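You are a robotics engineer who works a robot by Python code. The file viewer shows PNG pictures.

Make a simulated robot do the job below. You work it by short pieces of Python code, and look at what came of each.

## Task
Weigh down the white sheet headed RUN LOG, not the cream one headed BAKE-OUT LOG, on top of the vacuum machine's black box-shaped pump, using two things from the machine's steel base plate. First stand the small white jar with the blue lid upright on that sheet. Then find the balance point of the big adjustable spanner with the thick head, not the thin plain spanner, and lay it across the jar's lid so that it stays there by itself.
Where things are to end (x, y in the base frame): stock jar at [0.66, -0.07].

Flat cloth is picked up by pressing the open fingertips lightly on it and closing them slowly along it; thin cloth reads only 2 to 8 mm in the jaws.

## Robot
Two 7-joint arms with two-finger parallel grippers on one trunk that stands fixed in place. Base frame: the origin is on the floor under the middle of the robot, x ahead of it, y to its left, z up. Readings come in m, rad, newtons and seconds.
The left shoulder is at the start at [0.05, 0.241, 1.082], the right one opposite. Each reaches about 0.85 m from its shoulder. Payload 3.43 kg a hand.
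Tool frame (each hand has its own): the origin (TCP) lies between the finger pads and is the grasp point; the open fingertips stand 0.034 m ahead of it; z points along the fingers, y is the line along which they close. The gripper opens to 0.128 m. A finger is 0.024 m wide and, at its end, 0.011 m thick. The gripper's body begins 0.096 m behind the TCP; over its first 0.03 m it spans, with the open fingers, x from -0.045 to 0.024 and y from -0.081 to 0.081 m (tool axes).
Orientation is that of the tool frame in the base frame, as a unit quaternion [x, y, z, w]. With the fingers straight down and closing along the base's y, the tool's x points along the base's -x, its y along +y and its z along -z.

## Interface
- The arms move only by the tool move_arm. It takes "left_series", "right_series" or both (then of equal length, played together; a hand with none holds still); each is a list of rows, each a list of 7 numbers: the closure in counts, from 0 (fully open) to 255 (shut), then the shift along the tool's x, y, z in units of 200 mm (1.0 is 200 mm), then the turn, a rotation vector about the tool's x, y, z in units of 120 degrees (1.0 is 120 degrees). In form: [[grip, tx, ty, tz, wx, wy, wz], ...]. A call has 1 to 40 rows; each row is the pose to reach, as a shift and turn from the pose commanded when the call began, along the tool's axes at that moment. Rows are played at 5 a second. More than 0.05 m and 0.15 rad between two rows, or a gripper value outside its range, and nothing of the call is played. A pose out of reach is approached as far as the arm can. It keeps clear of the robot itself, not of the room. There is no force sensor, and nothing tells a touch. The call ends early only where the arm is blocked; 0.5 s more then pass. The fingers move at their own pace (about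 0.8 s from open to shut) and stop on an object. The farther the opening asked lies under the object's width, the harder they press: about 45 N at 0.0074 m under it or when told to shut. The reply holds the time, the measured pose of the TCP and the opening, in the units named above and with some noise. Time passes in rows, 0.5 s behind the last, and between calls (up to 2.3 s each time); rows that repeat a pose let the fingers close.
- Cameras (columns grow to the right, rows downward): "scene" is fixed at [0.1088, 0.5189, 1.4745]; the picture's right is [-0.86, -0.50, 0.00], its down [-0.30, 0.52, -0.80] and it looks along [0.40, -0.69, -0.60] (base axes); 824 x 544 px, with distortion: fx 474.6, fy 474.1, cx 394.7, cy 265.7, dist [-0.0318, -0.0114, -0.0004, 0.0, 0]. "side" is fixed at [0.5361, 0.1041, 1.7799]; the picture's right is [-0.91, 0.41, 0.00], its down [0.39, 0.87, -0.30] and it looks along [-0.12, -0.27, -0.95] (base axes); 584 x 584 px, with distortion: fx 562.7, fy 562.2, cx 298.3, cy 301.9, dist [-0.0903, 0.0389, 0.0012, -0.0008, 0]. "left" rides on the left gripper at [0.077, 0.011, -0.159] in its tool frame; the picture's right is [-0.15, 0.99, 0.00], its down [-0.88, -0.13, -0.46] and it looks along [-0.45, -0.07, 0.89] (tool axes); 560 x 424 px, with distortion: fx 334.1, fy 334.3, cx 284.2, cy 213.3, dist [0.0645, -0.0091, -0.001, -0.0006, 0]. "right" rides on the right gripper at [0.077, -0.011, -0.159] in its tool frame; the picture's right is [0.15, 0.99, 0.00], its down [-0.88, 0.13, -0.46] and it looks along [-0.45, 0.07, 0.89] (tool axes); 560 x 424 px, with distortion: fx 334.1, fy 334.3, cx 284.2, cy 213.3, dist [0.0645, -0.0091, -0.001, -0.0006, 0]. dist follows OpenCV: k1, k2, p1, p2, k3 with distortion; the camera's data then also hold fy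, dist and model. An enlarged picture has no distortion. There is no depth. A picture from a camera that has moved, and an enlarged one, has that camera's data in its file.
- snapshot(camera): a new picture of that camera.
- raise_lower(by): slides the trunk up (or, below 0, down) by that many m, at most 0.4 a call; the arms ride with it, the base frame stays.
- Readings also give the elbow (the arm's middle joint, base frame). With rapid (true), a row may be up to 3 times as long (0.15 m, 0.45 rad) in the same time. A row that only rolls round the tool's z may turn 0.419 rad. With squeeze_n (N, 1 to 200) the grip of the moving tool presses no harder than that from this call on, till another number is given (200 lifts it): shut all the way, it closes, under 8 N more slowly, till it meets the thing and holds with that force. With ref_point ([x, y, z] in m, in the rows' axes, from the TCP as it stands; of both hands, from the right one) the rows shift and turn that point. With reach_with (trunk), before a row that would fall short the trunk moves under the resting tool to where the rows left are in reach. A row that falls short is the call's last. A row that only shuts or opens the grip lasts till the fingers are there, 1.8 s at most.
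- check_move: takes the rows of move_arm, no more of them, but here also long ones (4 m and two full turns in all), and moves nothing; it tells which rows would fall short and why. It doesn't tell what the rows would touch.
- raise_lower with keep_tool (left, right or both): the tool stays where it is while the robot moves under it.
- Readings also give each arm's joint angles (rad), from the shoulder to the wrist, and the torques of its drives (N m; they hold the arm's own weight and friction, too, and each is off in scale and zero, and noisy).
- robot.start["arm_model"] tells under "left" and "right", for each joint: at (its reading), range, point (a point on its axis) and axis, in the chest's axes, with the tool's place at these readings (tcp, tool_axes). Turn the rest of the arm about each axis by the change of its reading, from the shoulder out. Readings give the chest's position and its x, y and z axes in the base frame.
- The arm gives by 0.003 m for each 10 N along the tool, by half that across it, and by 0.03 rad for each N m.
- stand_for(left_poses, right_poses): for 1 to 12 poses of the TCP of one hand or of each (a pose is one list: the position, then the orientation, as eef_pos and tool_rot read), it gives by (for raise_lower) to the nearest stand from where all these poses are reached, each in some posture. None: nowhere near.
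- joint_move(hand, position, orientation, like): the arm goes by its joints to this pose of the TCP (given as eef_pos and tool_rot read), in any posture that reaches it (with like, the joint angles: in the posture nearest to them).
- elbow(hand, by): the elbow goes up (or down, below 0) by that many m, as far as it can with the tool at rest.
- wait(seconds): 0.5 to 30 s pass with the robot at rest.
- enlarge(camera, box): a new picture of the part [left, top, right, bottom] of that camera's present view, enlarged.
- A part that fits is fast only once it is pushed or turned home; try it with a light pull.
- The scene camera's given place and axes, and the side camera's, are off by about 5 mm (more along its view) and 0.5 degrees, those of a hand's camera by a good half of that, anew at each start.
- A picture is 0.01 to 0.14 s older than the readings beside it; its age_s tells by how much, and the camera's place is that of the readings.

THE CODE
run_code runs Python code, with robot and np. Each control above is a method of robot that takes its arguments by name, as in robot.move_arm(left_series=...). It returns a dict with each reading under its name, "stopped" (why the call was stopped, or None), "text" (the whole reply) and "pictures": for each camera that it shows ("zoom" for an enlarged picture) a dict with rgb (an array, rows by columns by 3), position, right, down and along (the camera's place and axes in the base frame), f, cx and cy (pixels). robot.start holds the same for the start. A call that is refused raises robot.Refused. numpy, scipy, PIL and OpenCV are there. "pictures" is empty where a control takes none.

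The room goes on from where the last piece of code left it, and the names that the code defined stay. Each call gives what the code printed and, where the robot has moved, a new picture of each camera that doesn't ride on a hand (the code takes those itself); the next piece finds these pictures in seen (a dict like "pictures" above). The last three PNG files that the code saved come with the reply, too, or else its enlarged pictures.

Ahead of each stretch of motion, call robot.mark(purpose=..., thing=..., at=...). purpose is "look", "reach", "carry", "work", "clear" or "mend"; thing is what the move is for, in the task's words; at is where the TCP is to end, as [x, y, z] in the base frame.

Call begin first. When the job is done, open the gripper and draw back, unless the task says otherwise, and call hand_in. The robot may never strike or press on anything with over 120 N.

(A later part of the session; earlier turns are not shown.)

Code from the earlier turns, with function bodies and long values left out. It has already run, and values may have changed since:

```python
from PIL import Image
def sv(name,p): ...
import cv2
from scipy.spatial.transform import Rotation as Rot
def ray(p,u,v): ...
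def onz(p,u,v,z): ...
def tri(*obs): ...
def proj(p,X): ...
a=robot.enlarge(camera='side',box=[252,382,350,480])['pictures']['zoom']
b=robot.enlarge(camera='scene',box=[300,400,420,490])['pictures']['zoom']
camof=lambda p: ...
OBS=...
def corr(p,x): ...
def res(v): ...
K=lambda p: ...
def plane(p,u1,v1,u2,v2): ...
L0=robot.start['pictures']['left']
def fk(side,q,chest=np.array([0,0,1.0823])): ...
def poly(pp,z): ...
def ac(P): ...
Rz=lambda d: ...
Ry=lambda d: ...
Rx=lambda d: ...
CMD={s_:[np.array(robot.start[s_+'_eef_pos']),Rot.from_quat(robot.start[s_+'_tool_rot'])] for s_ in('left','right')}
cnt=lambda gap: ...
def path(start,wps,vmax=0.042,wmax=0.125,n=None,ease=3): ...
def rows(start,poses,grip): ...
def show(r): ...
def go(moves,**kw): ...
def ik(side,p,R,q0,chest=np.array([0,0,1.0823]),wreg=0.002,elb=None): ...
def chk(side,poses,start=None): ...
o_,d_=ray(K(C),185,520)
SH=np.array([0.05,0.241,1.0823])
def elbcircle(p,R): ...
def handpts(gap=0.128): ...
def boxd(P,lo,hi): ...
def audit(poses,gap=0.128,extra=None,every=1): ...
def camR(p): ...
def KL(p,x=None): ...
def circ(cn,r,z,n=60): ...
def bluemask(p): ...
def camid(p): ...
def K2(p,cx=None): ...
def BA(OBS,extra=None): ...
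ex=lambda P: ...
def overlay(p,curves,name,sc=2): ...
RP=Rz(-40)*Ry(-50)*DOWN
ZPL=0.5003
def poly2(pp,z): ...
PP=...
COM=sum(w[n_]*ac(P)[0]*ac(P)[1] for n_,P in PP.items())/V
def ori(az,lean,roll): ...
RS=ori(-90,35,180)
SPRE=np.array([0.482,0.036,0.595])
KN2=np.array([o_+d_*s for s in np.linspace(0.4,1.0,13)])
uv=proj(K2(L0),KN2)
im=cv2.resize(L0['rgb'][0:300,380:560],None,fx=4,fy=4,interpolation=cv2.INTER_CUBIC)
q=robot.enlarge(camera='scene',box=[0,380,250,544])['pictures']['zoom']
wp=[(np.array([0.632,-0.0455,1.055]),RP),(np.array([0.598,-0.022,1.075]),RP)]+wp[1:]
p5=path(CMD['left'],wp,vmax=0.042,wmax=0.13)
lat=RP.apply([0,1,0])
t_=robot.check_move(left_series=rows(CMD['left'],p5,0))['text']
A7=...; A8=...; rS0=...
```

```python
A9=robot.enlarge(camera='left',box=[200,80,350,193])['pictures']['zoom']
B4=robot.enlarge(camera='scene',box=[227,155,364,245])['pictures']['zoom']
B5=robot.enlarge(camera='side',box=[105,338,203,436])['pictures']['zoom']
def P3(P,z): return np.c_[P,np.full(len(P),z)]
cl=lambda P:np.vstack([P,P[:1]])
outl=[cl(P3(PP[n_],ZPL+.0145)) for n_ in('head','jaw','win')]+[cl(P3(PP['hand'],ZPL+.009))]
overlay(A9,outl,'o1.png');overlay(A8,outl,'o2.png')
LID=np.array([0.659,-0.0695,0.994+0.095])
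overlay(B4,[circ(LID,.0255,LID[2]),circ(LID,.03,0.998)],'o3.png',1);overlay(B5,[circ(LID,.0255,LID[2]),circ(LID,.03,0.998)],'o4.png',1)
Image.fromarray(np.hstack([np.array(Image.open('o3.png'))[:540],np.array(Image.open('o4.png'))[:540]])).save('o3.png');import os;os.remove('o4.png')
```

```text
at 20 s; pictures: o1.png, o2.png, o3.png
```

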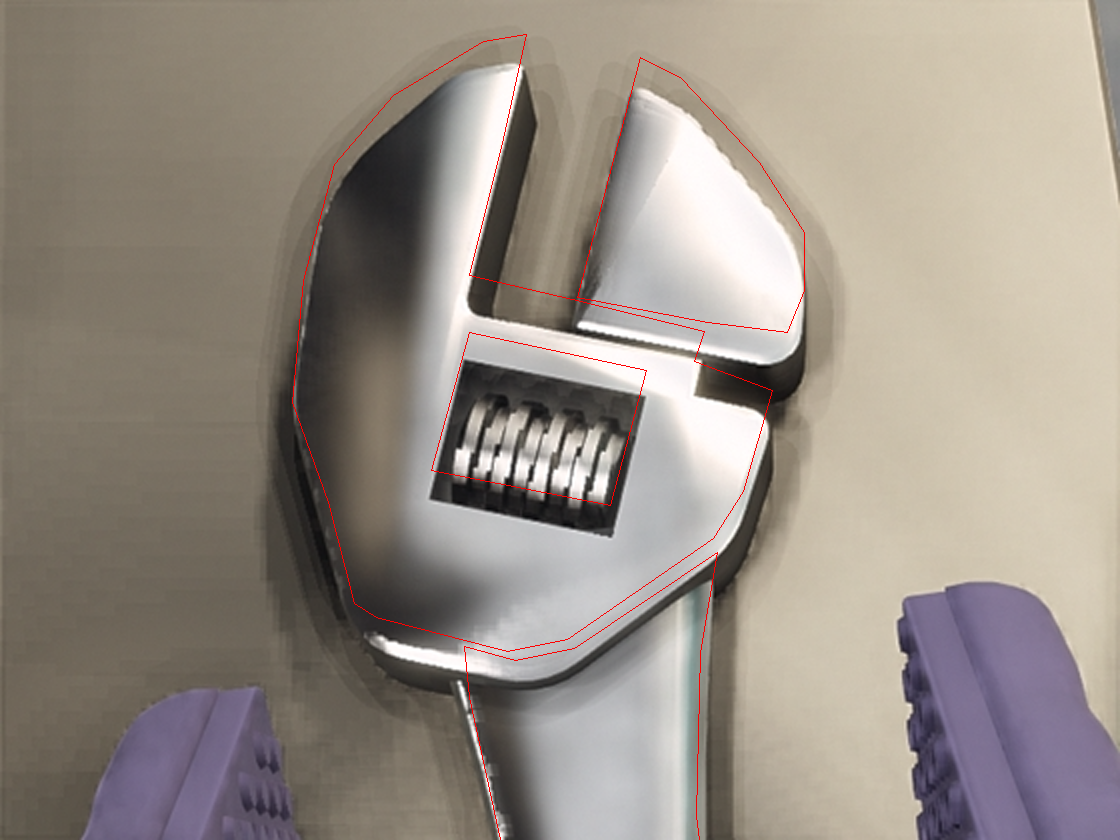

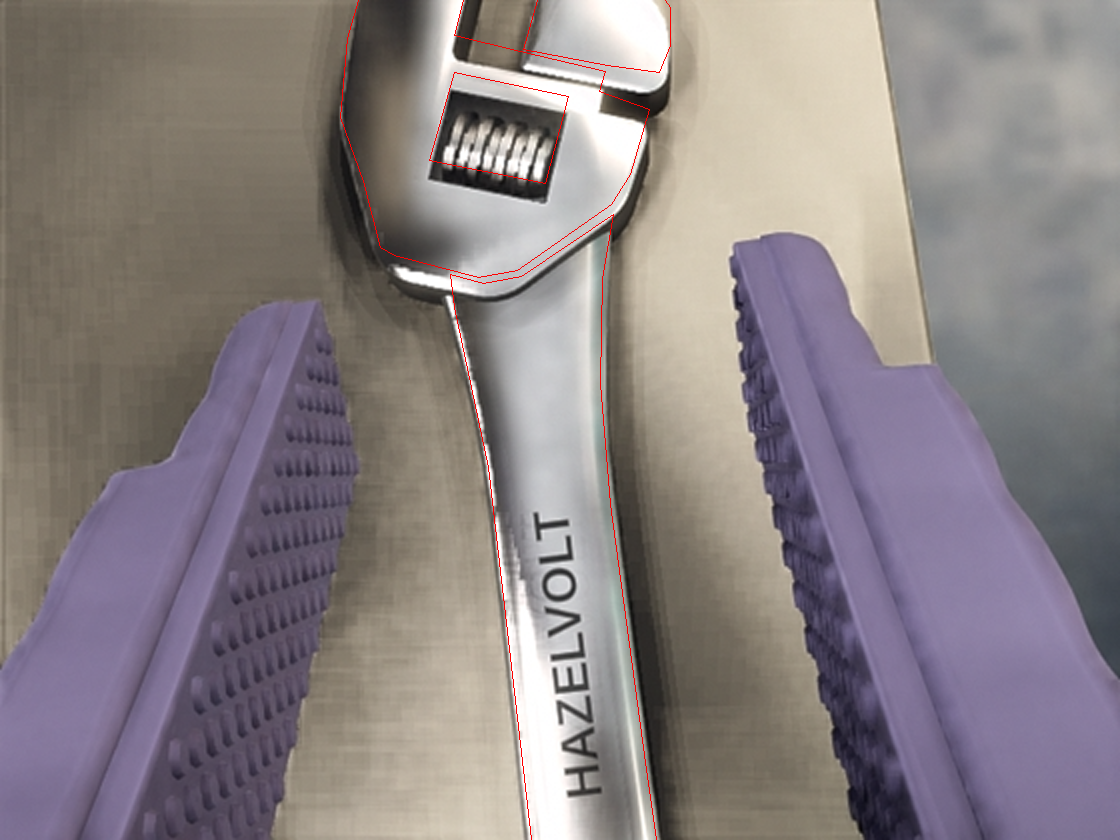

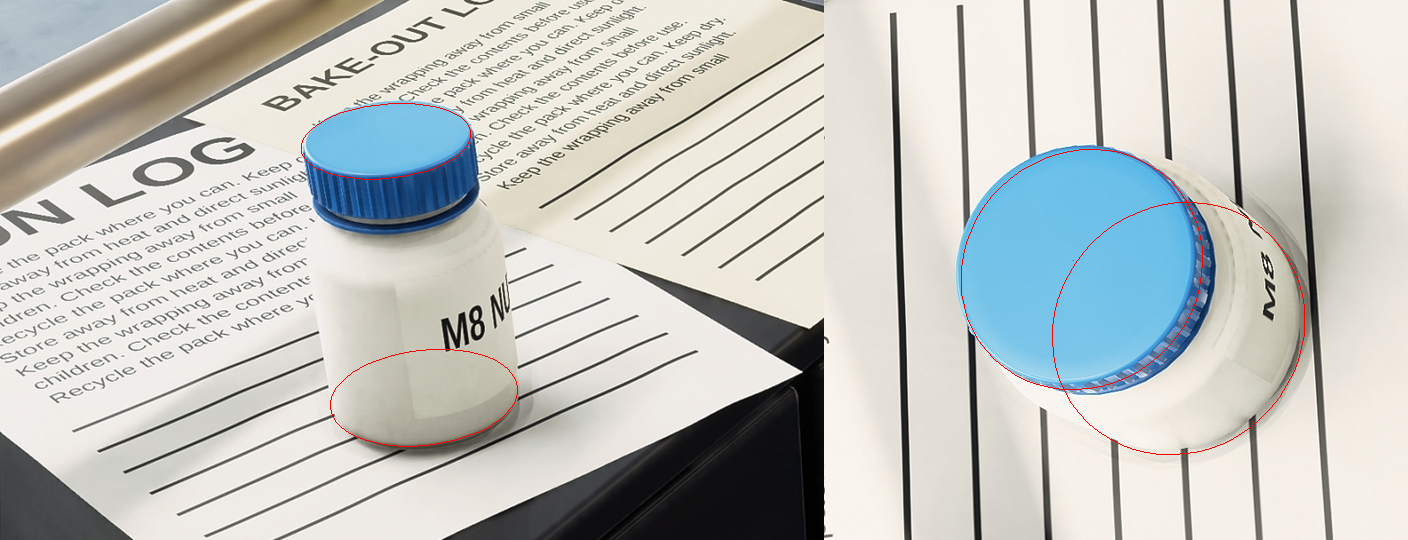

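```python
wa=[(205.5,126.5),(256,124),(258,164),(207.5,168)];wb=[(479.2,104.6),(508.6,138.1),(478.6,159.9),(448.4,126.9)];wh=[(232.3,180.3),(322.3,197.8),(305.8,268.3),(214.8,248.8)]
for k_ in range(4): OBS['w%d'%k_]=[(a,*wa[k_]),(b,*wb[k_]),(A9,*wh[k_])]
OBS['lid2']=[(B4,387,139.5),(B5,253,265)]
ex2=lambda P:np.r_[ex(P),(P['lid2'][2]-P['lid'][2]-0.4938)/.001,(P['c1'][2]-P['pc'][2]-.4938)/.001]
CM,PT=BA(OBS,ex2)
def toolpts(r,P): return np.array(r['left_eef_pos'])+Rot.from_quat(r['left_tool_rot']).apply(P)
print(proj(K2(A8),toolpts(rS0,[[.012,-.025,.034],[-.012,-.025,.034],[.012,.025,.034],[-.012,.025,.034]]))*2)
print('mount',Rot.from_quat(rS0['left_tool_rot']).inv().apply(A7['position']-np.array(rS0['left_eef_pos'])))
for u,v in[(490,470),(606,470),(500,560),(618,560),(524,830),(658,830)]: print(onz(K2(A8),u/2,v/2,ZPL+.007))
print('edge',onz(K2(A9),255,340,ZPL+.0145),'tip',onz(K2(A9),256,32,ZPL+.0145))
```

```text
[[ 0.0031 -0.0013 -0.0062 -0.0012  0.0048  0.0086]
 [ 0.0014 -0.0008 -0.0028 -0.0049  0.005   0.002 ]
 [ 0.0012 -0.0013  0.001  -0.0031  0.0047 -0.0034]
 [ 0.0003  0.0001  0.0009  0.0033  0.0008 -0.0015]] 1.3351858428491936
lid [ 0.4743 -0.1905  0.595 ] [0.0006 0.0012 0.0012]
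hole [0.4858 0.123  0.508 ] [0.0009 0.0012 0.0025]
worm [ 0.4867 -0.0307  0.5126] [0.0008 0.0013 0.0023]
c1 [ 0.5644 -0.1468  0.993 ] [0.0005 0.001  0.0012]
c2 [0.6267 0.0538 0.9924] [0.0008 0.001  0.0014]
cA [ 0.5786 -0.1729  0.9924] [0.0006 0.0011 0.0012]
cB [ 0.5661 -0.3826  0.9941] [0.0011 0.0013 0.0018]
pc [ 0.4189 -0.4284  0.5   ] [0.0007 0.0016 0.0012]
l7 [ 0.6032 -0.1417  0.9922] [0.0007 0.0013 0.0013]
l6 [ 0.6185 -0.1463  0.9927] [0.0007 0.0013 0.0013]
w0 [ 0.4927 -0.0407  0.5151] [0.0008 0.0016 0.0031]
w1 [ 0.4744 -0.0339  0.5147] [0.0007 0.0016 0.003 ]
w2 [ 0.4797 -0.0197  0.514 ] [0.0008 0.0015 0.0031]
w3 [ 0.4981 -0.0263  0.5145] [0.0008 0.0015 0.0031]
lid2 [ 0.6594 -0.0691  1.0885] [0.0008 0.0012 0.0013]
[[329.9469 287.8028]
 [367.1011 458.2282]
 [727.5235 233.02  ]
 [744.548  408.7244]]
mount [ 0.0765  0.0105 -0.1591]
[0.4942 0.0218 0.5073]
[0.4754 0.0242 0.5073]
[0.4943 0.0367 0.5073]
[0.4752 0.039  0.5073]
[0.4953 0.0798 0.5073]
[0.4742 0.0822 0.5073]
edge [ 0.4919 -0.0055  0.5148] tip [ 0.4841 -0.0729  0.5148]
at 20 s; pictures: none, as the robot has not moved
```

```python
SG=np.array([0.4863,0.029,0.5368])
p6=path(CMD['left'],[(SG+[-.0005,.001,.02],RS),(SG,RS)],vmax=0.018,ease=2);print(len(p6))
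robot.mark(purpose='reach',thing='big adjustable spanner',at=list(map(float,SG)))
r=go({'left':(p6+[p6[-1]],list(np.linspace(cnt(.05),cnt(.042),len(p6)))+[255])},squeeze_n=45);rS1=r
A10=robot.enlarge(camera='left',box=[130,50,430,277])['pictures']['zoom'];sv('A10.png',A10)
B6=robot.enlarge(camera='side',box=[245,375,365,495])['pictures']['zoom'];sv('B6.png',B6)
```

```text
6
left [0.4868 0.0264 0.5439] err [ 0.0005 -0.0026  0.0071] [-0.0054 -0.004   0.0013] gap 0.0 elbow [0.2249, 0.2798, 0.828] 
   q [0.555, 0.161, -0.705, 0.927, -2.04, 1.105, -1.356] tau [6.2, 2.94, 0.52, 0.7, -1.66, -0.62, -0.01]
right [ 0.3719 -0.2342  1.2306] err [ 0.      0.0004 -0.0014] [ 0.    -0.002  0.   ] gap 0.1281 elbow [0.162, -0.3989, 1.3252] 
   q [-0.394, 2.557, 1.061, 1.347, 2.442, -2.004, 0.707] tau [8.14, 3.43, 4.12, -2.5, 0.07, -0.03, -0.06]
t 22.1 stopped None chest [-0.0014, 0.0011, 1.0835]
at 22 s; pictures: scene, side, A10.png, B6.png
```

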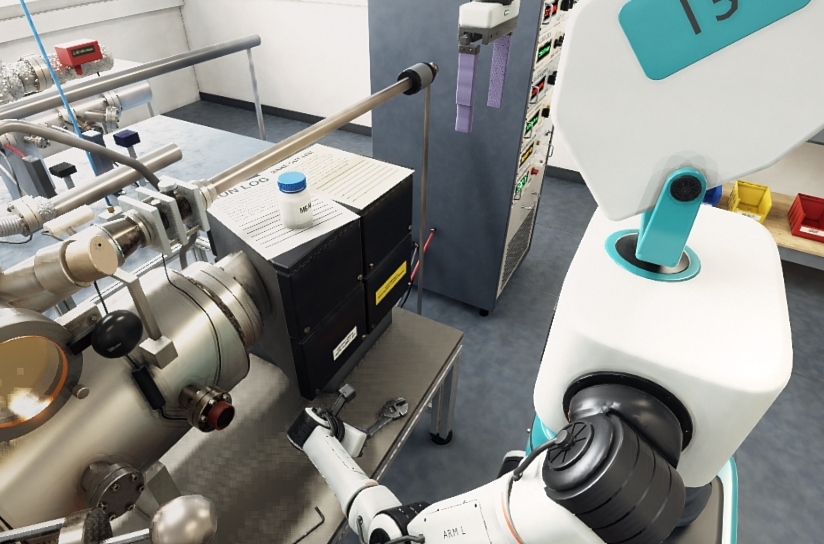

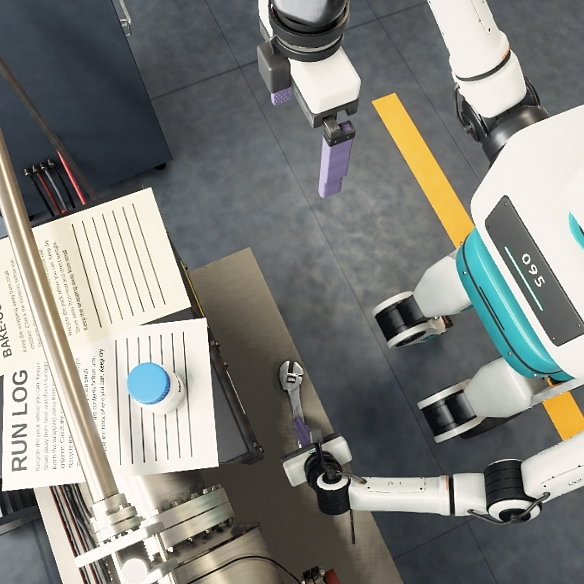

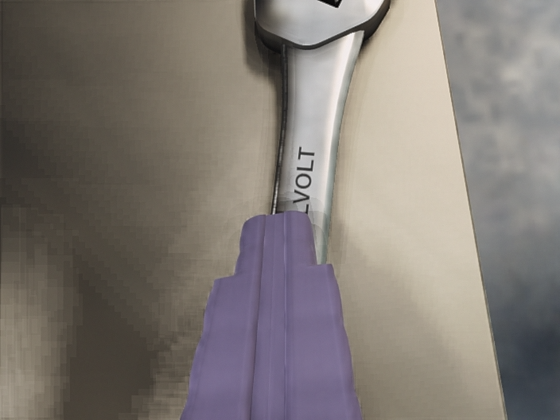

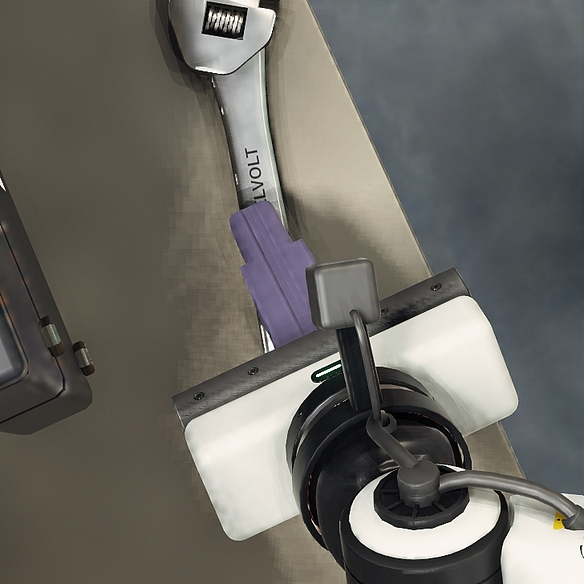

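```python
print(rS1['text'])
A11=robot.snapshot(camera='left')['pictures']['left'];sv('A11.png',A11)
B7=robot.enlarge(camera='scene',box=[300,380,437,470])['pictures']['zoom'];sv('B7.png',B7)
B8=robot.enlarge(camera='right',box=[290,95,430,201])['pictures']['zoom'];sv('B8.png',B8)
B9=robot.enlarge(camera='side',box=[250,352,348,450])['pictures']['zoom']
P_,R_,pts,axs=fk('left',rS1['left_joint angles']);J=np.array([np.cross(ax,P_+[0,-.01,-.034]-pt) for ax,pt in zip(axs,pts)])
dt=np.array(rS1['left_joint torques'])-np.array(rS0['left_joint torques']);print('force on hand',-np.linalg.lstsq(J,dt,rcond=None)[0])
```

```text
t: 22.1
left_eef_pos: [0.4868, 0.0264, 0.5439]
left_tool_rot: [0.674, -0.674, 0.216, 0.213]
left_finger_gap: 0.0
left_joint angles: [0.555, 0.161, -0.705, 0.927, -2.04, 1.105, -1.356]
left_joint torques: [6.2, 2.94, 0.52, 0.7, -1.66, -0.62, -0.01]
left_elbow: [0.2249, 0.2798, 0.828]
right_eef_pos: [0.3719, -0.2342, 1.2306]
right_tool_rot: [0.0, 1.0, 0.0, 0.001]
right_finger_gap: 0.1281
right_joint angles: [-0.394, 2.557, 1.061, 1.347, 2.442, -2.004, 0.707]
right_joint torques: [8.14, 3.43, 4.12, -2.5, 0.07, -0.03, -0.06]
right_elbow: [0.162, -0.3989, 1.3252]
left joints allow a turn about the tool's z of: [1.571, -4.712]
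trunk travel left (down, up): [-0.253, 0.148]
chest position: [-0.0014, 0.0011, 1.0835]
chest axes: [[1.0, 0.0, 0.0013], [0.0, 1.0, 0.0], [-0.0013, 0.0, 1.0]]
force on hand [-3.2658  0.7411 16.4019]
at 22 s; pictures: A11.png, B7.png, B8.png
```

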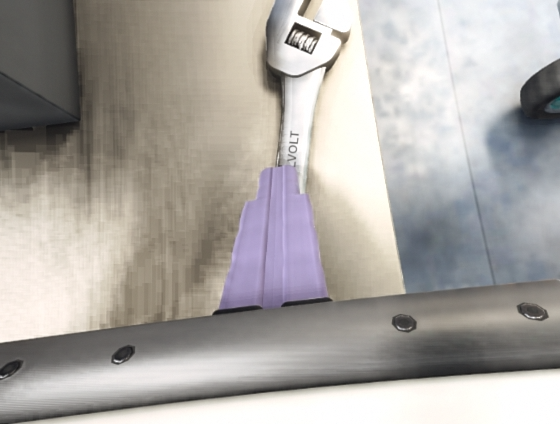

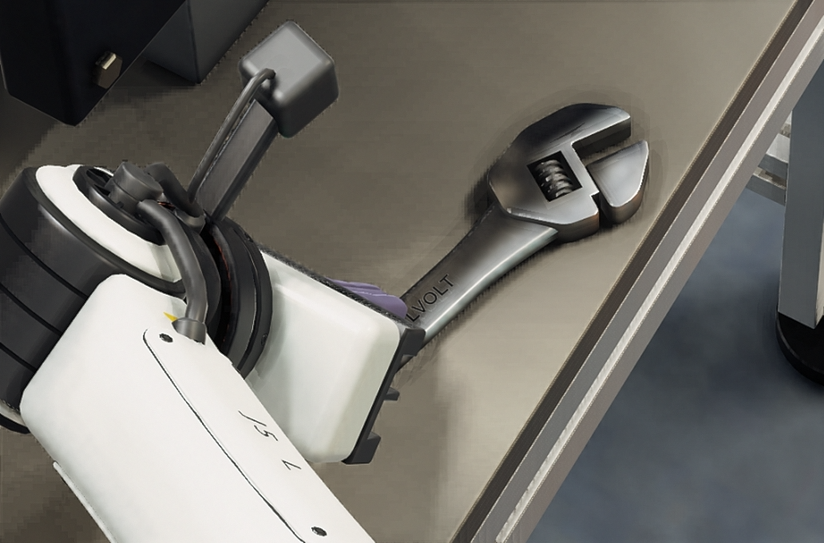

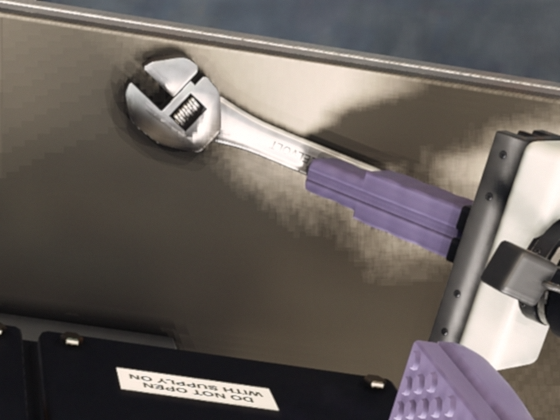

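```python
A12=robot.enlarge(camera='left',box=[200,0,400,151])['pictures']['zoom']
sv('B9.png',B9);sv('A12.png',A12)
ft=toolpts(rS1,[[.012,0,.034],[-.012,0,.034],[-.012,0,0]]);print(ft)
print(proj(K2(B9),ft),proj(K2(B8),ft),proj(K2(B7),ft))
print('finger front',tri((K2(B8),309,178),(K2(B6),250,205),(K2(A10),278,213)))
```

```text
[[ 0.4869 -0.003   0.5231]
 [ 0.487   0.0165  0.5092]
 [ 0.4868  0.0362  0.537 ]]
[[271.3083 389.8118]
 [292.673  441.7084]
 [315.592  485.4548]] [[304.6989 171.3131]
 [328.8546 170.2442]
 [368.4322 185.4311]] [[388.2706 291.2796]
 [362.3533 351.32  ]
 [330.5025 349.4655]]
finger front (array([ 0.4865, -0.001 ,  0.5309]), [0.0024, 0.0014, 0.0018])
at 22 s; pictures: B9.png, A12.png
```

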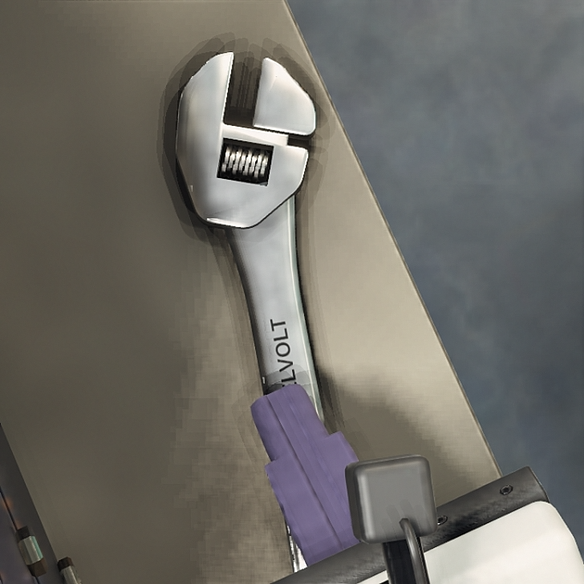

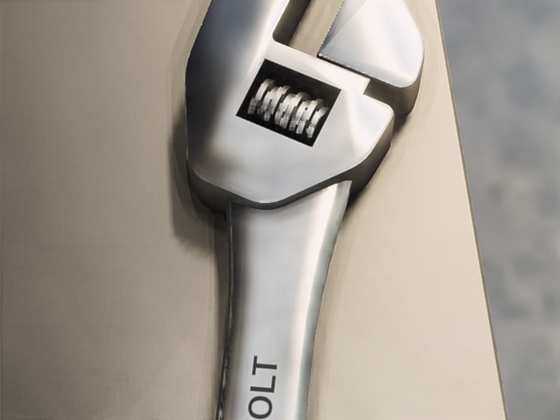

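```python
w12=[(265,58),(341,90),(311,147),(236,113)];w9=[(221,138.5),(270,143),(267,185),(218,179.5)];w7=[(561,149.5),(582,186),(551,201),(528,165)]
W=[]
for k_ in range(4):
    X,er=tri((K2(A12),*w12[k_]),(K2(B9),*w9[k_]),(K2(B7),*w7[k_]));print(X,er);W.append(onz(K2(A12),*w12[k_],0.5146))
W=np.array(W);W0=np.array([onz(K2(A9),*wh[k_],0.5146) for k_ in range(4)]);print(W,W0)
for u,v in[(226,300),(326,300),(222,410),(311,410)]: print(onz(K2(A12),u,v,ZPL+.007))
for u,v in[(246,290),(299,290),(259,380),(315,380)]: print(onz(K2(B9),u,v,ZPL+.008))
```

```text
[ 0.4651 -0.0987  0.5137] [0.0003, 0.0003, 0.0004]
[ 0.4488 -0.089   0.5119] [0.0003, 0.0004, 0.0004]
[ 0.4567 -0.0754  0.5127] [0.0009, 0.0006, 0.0008]
[ 0.4729 -0.0847  0.5151] [0.0009, 0.0005, 0.0007]
[[ 0.4654 -0.098   0.5146]
 [ 0.4491 -0.0868  0.5146]
 [ 0.4577 -0.0739  0.5146]
 [ 0.4737 -0.0853  0.5146]] [[ 0.4928 -0.0407  0.5146]
 [ 0.4744 -0.034   0.5146]
 [ 0.4796 -0.0193  0.5146]
 [ 0.4982 -0.0263  0.5146]]
[ 0.4817 -0.0436  0.5073]
[ 0.4586 -0.04    0.5073]
[ 0.4857 -0.0172  0.5073]
[ 0.4654 -0.0143  0.5073]
[ 0.4798 -0.0423  0.5083]
[ 0.4614 -0.034   0.5083]
[ 0.4891 -0.0095  0.5083]
[ 0.4698 -0.0008  0.5083]
at 22 s; pictures: none, as the robot has not moved
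```

```python
Image.fromarray(B7['rgb'][80:380,340:680]).resize((1360,1200),Image.BICUBIC).save('b7.png')
A13=robot.enlarge(camera='left',box=[225,100,355,198])['pictures']['zoom'];sv('A13.png',A13)
Image.fromarray(B8['rgb'][30:280,100:480]).resize((1140,750),Image.BICUBIC).save('b8.png')
```

```text
at 22 s; pictures: b7.png, A13.png, b8.png
```

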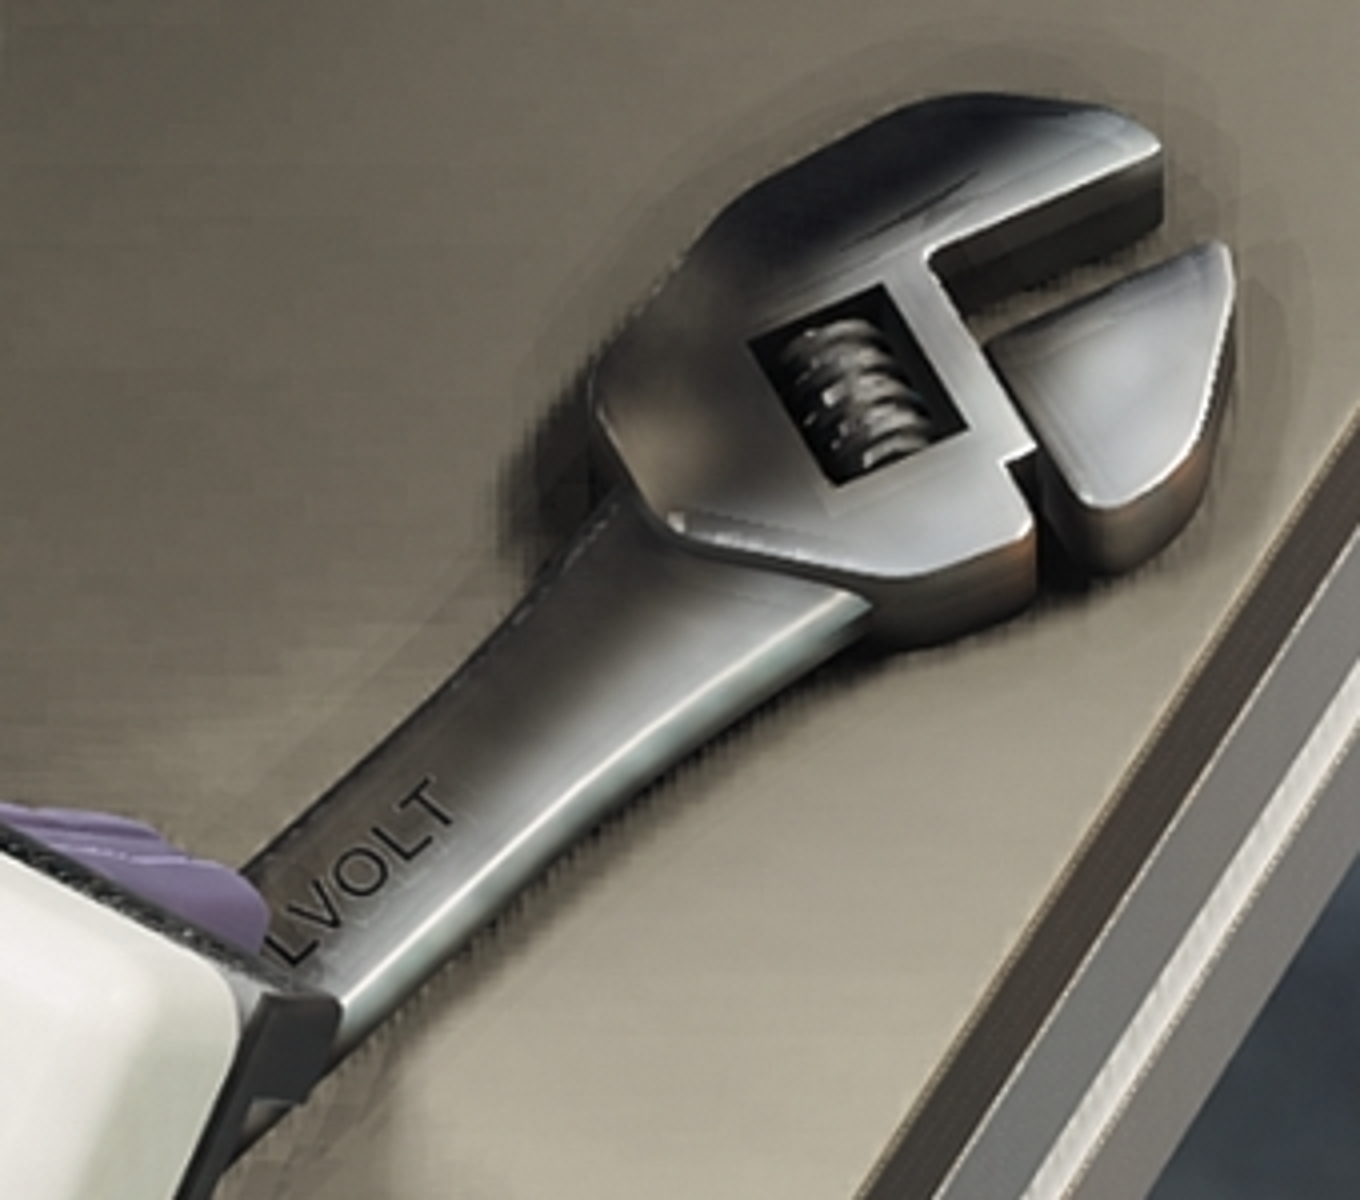

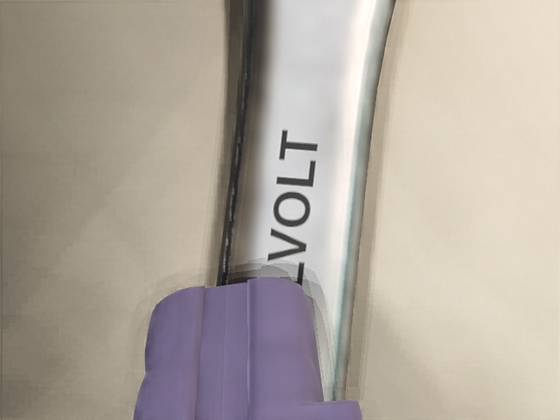

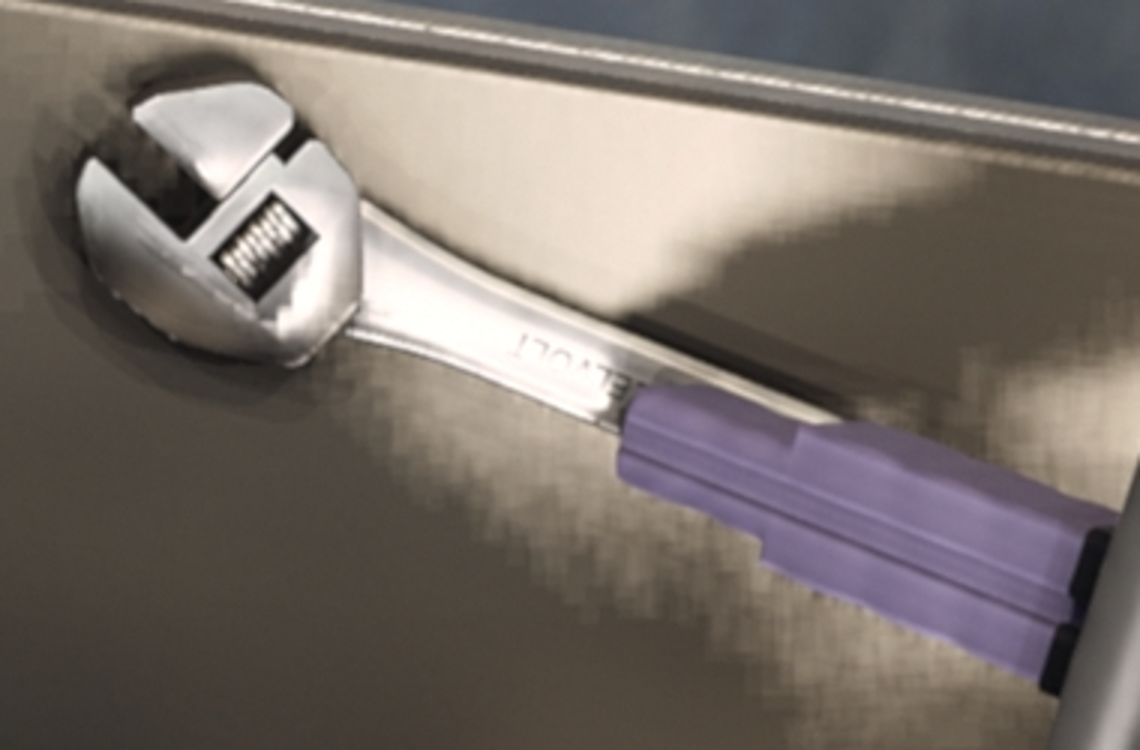

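```python
def sp_ori(psi,lean): return ori(-90+psi,lean,180)   # psi: heading of the handle, from +y toward -x
LID=PT['lid2'].copy()
for lean,psi in[(18,48),(20,45),(22,45)]:
    R_=sp_ori(psi,lean);hd=Rz(psi).apply([0,1,0]);P=LID+hd*(0.022+0.034*np.sin(np.radians(lean)))+[0,0,0.036]
    w=P-0.236*R_.apply([0,0,1]);print(lean,psi,P,'D at full trunk',np.linalg.norm(w-SH-[0,0,.148]),np.linalg.norm(w-SH-[0,0,.128]))
    print('  ',robot.stand_for(left_poses=[list(map(float,np.r_[P+[0,0,.015],R_.as_quat()]))])['text'][:200])
RS2=sp_ori(-13,16);SG2=np.array([0.4735,-0.029,0.5365]);SP2=SG2+[0,0.003,0.04]
p7=path(CMD['left'],[(SG+[0,0,0.025],RS),(SP2+[0.004,0.02,0.002],sp_ori(-9,22)),(SP2,RS2)],vmax=0.025,wmax=0.09,ease=2);print(len(p7))
audit(p7+[(SG2,RS2)],gap=0.06);chk('left',p7+[(SG2+[0,0,-.003],RS2)])
```

```text
18 48 [ 0.6352 -0.0474  1.1245] D at full trunk 0.594518776559359 0.5988316026331412
   by: None
20 45 [ 0.6356 -0.0454  1.1245] D at full trunk 0.5876574893532654 0.5919296936713981
   by: None
22 45 [ 0.6348 -0.0446  1.1245] D at full trunk 0.5790627276108871 0.5832966631243349
   by: None
8
0 [0.486 0.029 0.546] D 0.560 elb-knob 0.160 pump 0.017 sheetcorner 0.279 rod 0.379 rhand 0.490 minz 0.511
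1 [0.486 0.029 0.562] D 0.551 elb-knob 0.146 pump 0.017 sheetcorner 0.265 rod 0.365 rhand 0.475 minz 0.527
2 [0.485 0.024 0.57 ] D 0.547 elb-knob 0.146 pump 0.009 sheetcorner 0.250 rod 0.353 rhand 0.461 minz 0.534
3 [0.482 0.014 0.575] D 0.545 elb-knob 0.153 pump 0.010 sheetcorner 0.236 rod 0.344 rhand 0.447 minz 0.539
4 [0.479 0.001 0.578] D 0.547 elb-knob 0.166 pump 0.011 sheetcorner 0.227 rod 0.340 rhand 0.433 minz 0.542
5 [ 0.476 -0.011  0.578] D 0.551 elb-knob 0.182 pump 0.007 sheetcorner 0.211 rod 0.336 rhand 0.419 minz 0.542
6 [ 0.474 -0.021  0.577] D 0.555 elb-knob 0.198 pump 0.004 sheetcorner 0.199 rod 0.335 rhand 0.409 minz 0.541
7 [ 0.474 -0.026  0.576] D 0.558 elb-knob 0.206 pump 0.004 sheetcorner 0.196 rod 0.335 rhand 0.406 minz 0.541
8 [ 0.474 -0.029  0.536] D 0.580 elb-knob 0.241 pump 0.004 sheetcorner 0.231 rod 0.368 rhand 0.443 minz 0.501
    every row is in reach
at 22 s; pictures: scene, side
```

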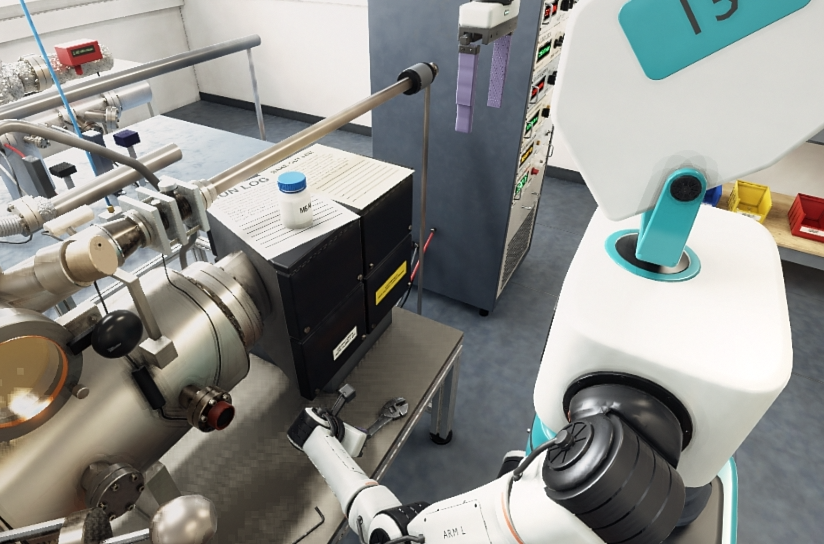

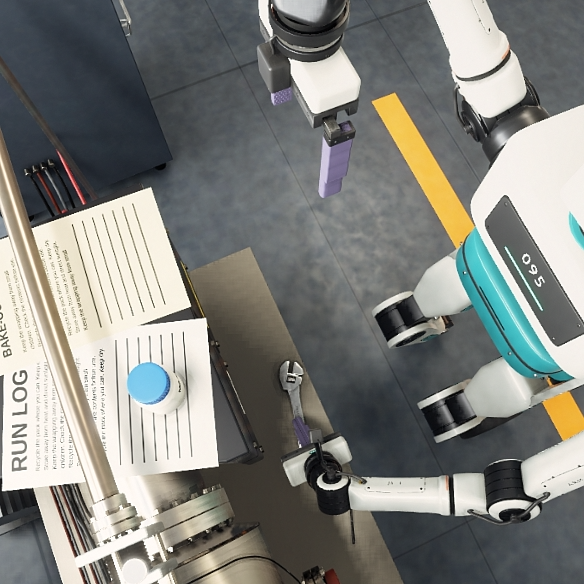

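```python
def place_pose(psi,lean,off=0.022,dz=0):
    R_=sp_ori(psi,lean);hd=Rz(psi).apply([0,1,0]);return LID+hd*(off+0.034*np.sin(np.radians(lean)))+[0,0,0.036+dz],R_
for psi in(35,45,55):
  for lean in(20,23,26,29,32,35):
    P,R_=place_pose(psi,lean,dz=0.01);w=P-0.236*R_.apply([0,0,1])
    t_=robot.stand_for(left_poses=[list(map(float,np.r_[P,R_.as_quat()]))])['text'].split('\n')[0]
    print(psi,lean,'D0 %.3f Dup %.3f'%(np.linalg.norm(w-SH),np.linalg.norm(w-SH-[0,0,.148])),t_)
```

```text
35 20 D0 0.646 Dup 0.599 by: None
35 23 D0 0.634 Dup 0.587 by: None
35 26 D0 0.623 Dup 0.576 by: None
35 29 D0 0.611 Dup 0.564 by: 0.1
35 32 D0 0.599 Dup 0.554 by: 0.1
35 35 D0 0.588 Dup 0.543 by: 0.1
45 20 D0 0.638 Dup 0.590 by: None
45 23 D0 0.625 Dup 0.577 by: None
45 26 D0 0.612 Dup 0.564 by: 0.1
45 29 D0 0.599 Dup 0.552 by: 0.1
45 32 D0 0.586 Dup 0.539 by: 0.1
45 35 D0 0.574 Dup 0.528 by: 0.1
55 20 D0 0.633 Dup 0.584 by: None
55 23 D0 0.619 Dup 0.571 by: None
55 26 D0 0.606 Dup 0.557 by: 0.1
55 29 D0 0.592 Dup 0.544 by: 0.1
55 32 D0 0.579 Dup 0.531 by: 0.1
55 35 D0 0.565 Dup 0.518 by: 0.1
at 22 s; pictures: scene, side
```

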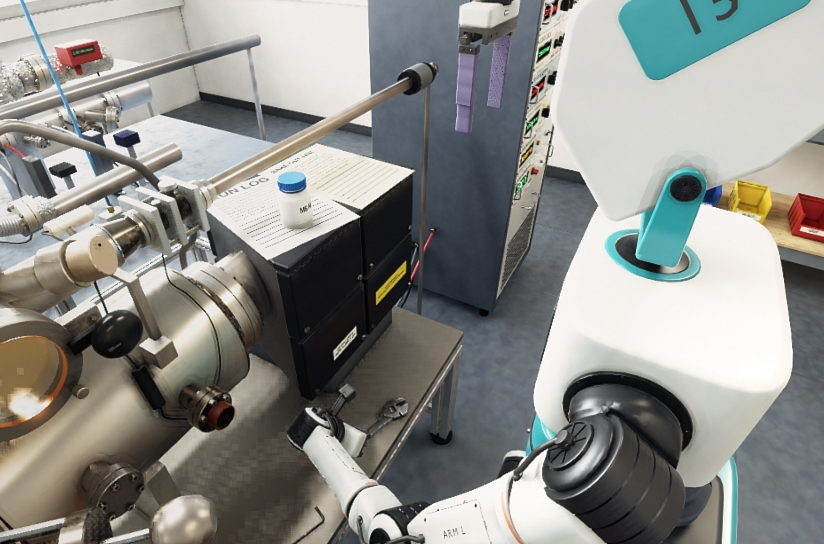

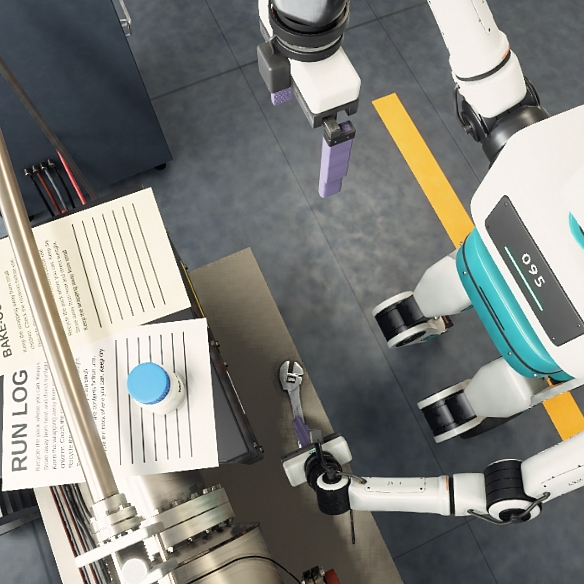

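```python
for lean,psi in[(18,48),(20,45),(23,45),(26,45)]:
  for up in(0.145,):
    P,R_=place_pose(psi,lean,dz=0.01)
    ps=[(np.array([0.46,0.0,0.7]),sp_ori(0,lean)),(np.array([0.45,-0.02,0.85]),sp_ori(20,lean)),(np.array([0.5,-0.02,1.0]),sp_ori(psi,lean)),(P-[0.05,0,up-0.01],R_),(P-[0,0,up],R_)]
    print(lean,psi,up);print(robot.check_move(left_series=rows(CMD['left'],ps,0))['text'])
```

```text
18 48 0.145
every row is in reach
20 45 0.145
every row is in reach
23 45 0.145
every row is in reach
26 45 0.145
every row is in reach
at 22 s; pictures: scene, side
```

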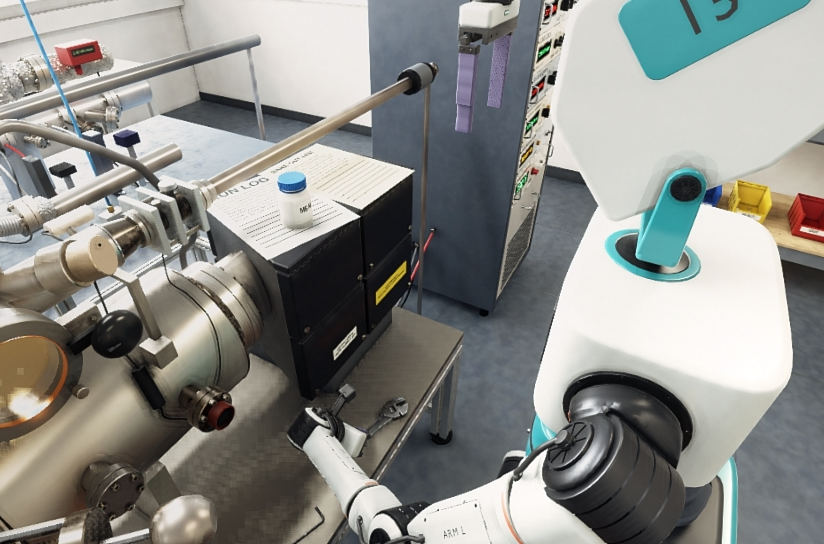

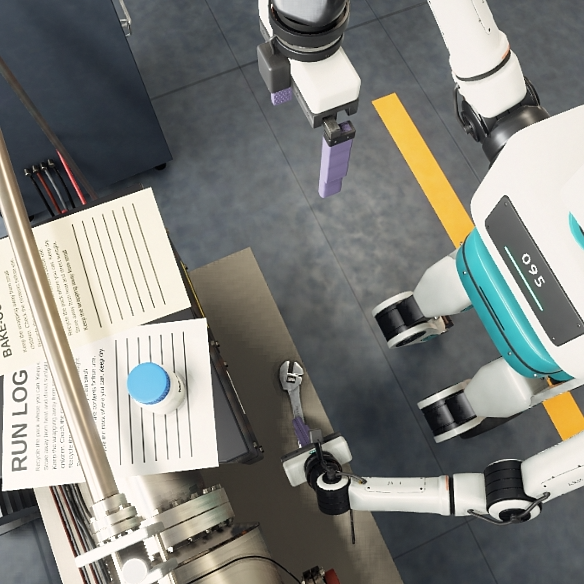

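```python
RS2=sp_ori(-13,15);SG2=np.array([0.4735,-0.029,0.5365]);SP2=SG2+[0,0.002,0.035]
p7=path(CMD['left'],[(SG+[-0.001,-0.001,0.024],RS),(SP2+[0.003,0.02,0.001],sp_ori(-8,22)),(SP2,RS2)],vmax=0.025,wmax=0.09,ease=2);print(len(p7))
gp=np.interp(np.arange(len(p7)),[0,1,4],[255,255,cnt(.06)])
robot.mark(purpose='mend',thing='big adjustable spanner',at=list(map(float,SP2)))
r=go({'left':(p7,gp)});rS2=r
A14=robot.enlarge(camera='left',box=[150,70,420,275])['pictures']['zoom']
B10=robot.enlarge(camera='scene',box=[300,380,437,470])['pictures']['zoom'];sv('B10.png',B10)
B11=robot.enlarge(camera='right',box=[290,95,430,201])['pictures']['zoom'];sv('B11.png',B11);sv('A14.png',A14)
```

```text
8
left [ 0.4721 -0.0261  0.5725] err [-0.0014  0.0009  0.001 ] [ 0.0015 -0.0043  0.0001] gap 0.06 elbow [0.263, 0.2267, 0.858] 
   q [0.717, 0.005, -0.977, 0.962, -2.327, 1.309, -1.091] tau [11.47, -2.47, 2.63, 5.11, 0.34, -0.32, 0.02]
right [ 0.3734 -0.2347  1.2312] err [ 0.0015 -0.0001 -0.0008] [ 0.    -0.002  0.   ] gap 0.1281 elbow [0.1638, -0.3977, 1.3252] 
   q [-0.394, 2.559, 1.061, 1.346, 2.442, -2.005, 0.707] tau [8.26, 2.6, 4.2, -2.14, 0.04, 0.06, 0.02]
t 24.2 stopped None chest [-0.0006, -0.0005, 1.0825]
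at 24 s; pictures: scene, side, B10.png, B11.png, A14.png
```

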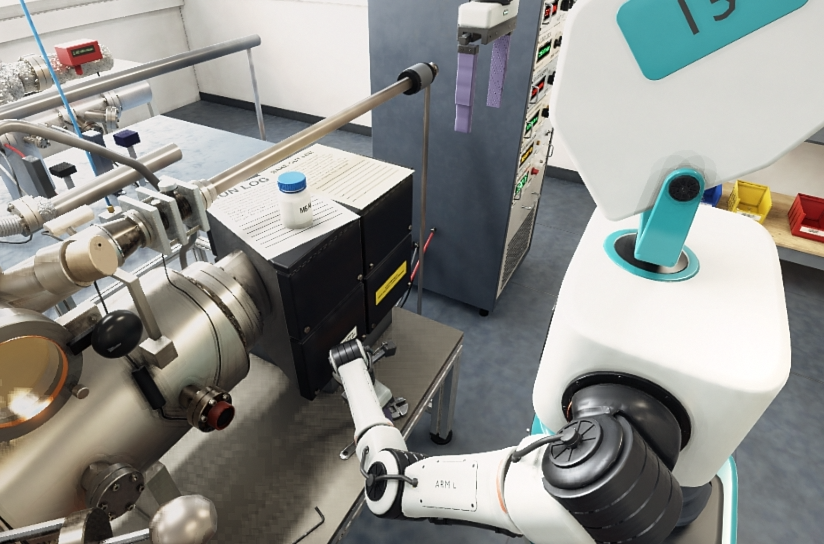

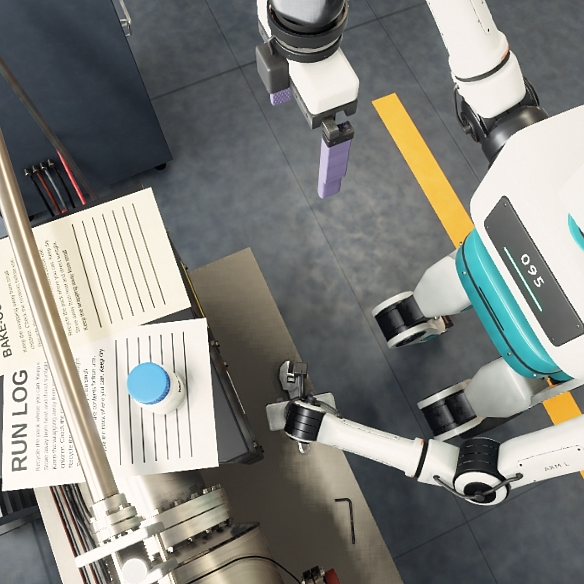

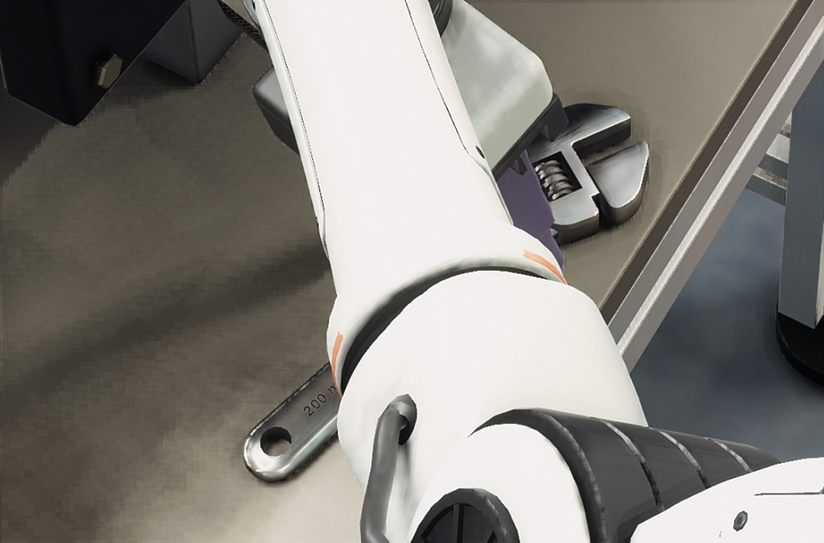

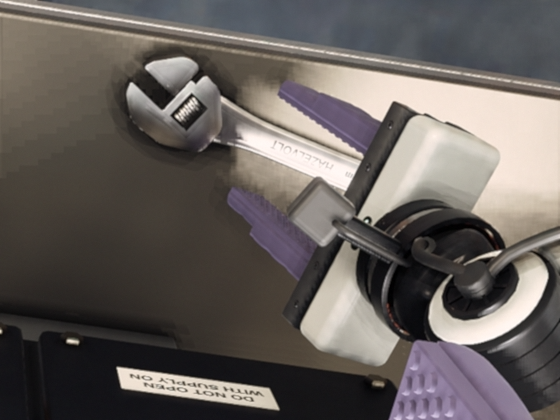

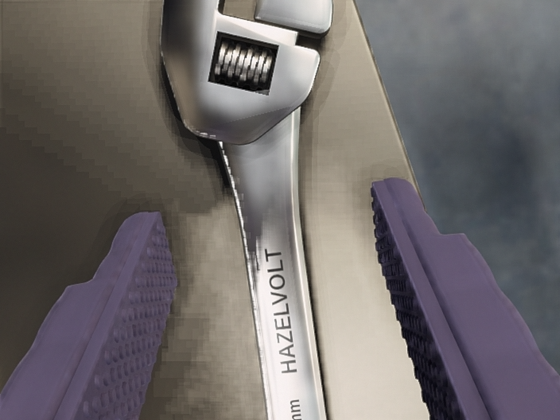

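```python
w14=[(217,31),(279,45),(268,95),(208,81)]
W=np.array([onz(K2(A14),*q,0.5146) for q in w14]);hl=onz(K2(B10),276,441,0.508);print(W,hl)
# spanner model in its own frame (origin at estimated balance point, y toward handle)
sh=W0[:,:2].mean(0)-PP['win'].mean(0);O=COM+sh;print('origin was',O)
MOD={n_:P+sh-O for n_,P in PP.items()};MW=W0[:,:2]-O;MH=PT['hole'][:2]-O
def rigid(A,B):
    a0,b0=A.mean(0),B.mean(0);U,S_,Vt=np.linalg.svd((A-a0).T@(B-b0));R=Vt.T@U.T;return R,b0-R@a0,np.abs((A@R.T+b0-R@a0)-B).max()
R2d,T2d,er=rigid(np.vstack([MW,MH]),np.vstack([W[:,:2],hl[:2]]));psi0=np.degrees(np.arctan2(R2d[1,0],R2d[0,0]));print(psi0,T2d,er)
outl=[cl(P3(MOD[n_]@R2d.T+T2d,ZPL+.0145)) for n_ in('head','jaw','win')]+[cl(P3(MOD['hand']@R2d.T+T2d,ZPL+.008))]
overlay(A14,outl,'o1.png');print(MOD['hand'])
```

```text
[[ 0.4638 -0.0983  0.5146]
 [ 0.4472 -0.0874  0.5146]
 [ 0.4558 -0.0745  0.5146]
 [ 0.4721 -0.0854  0.5146]] [0.4951 0.0635 0.508 ]
origin was [ 0.4859 -0.0004]
-13.452607897345263 [ 0.4664 -0.0573] 0.0007113930625784748
[[ 0.0115 -0.0081]
 [ 0.0116 -0.0024]
 [ 0.0102  0.0112]
 [ 0.0089  0.0248]
 [ 0.0088  0.0787]
 [ 0.0099  0.1279]
 [ 0.0075  0.1332]
 [ 0.0021  0.1364]
 [-0.0047  0.1357]
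 [-0.0101  0.1304]
 [-0.011   0.1242]
 [-0.0104  0.0744]
 [-0.01    0.0333]
 [-0.0108  0.0134]
 [-0.0132 -0.0039]
 [-0.0164 -0.0144]
 [-0.0001 -0.0061]
 [ 0.0063 -0.0058]]
at 24 s; pictures: o1.png
```

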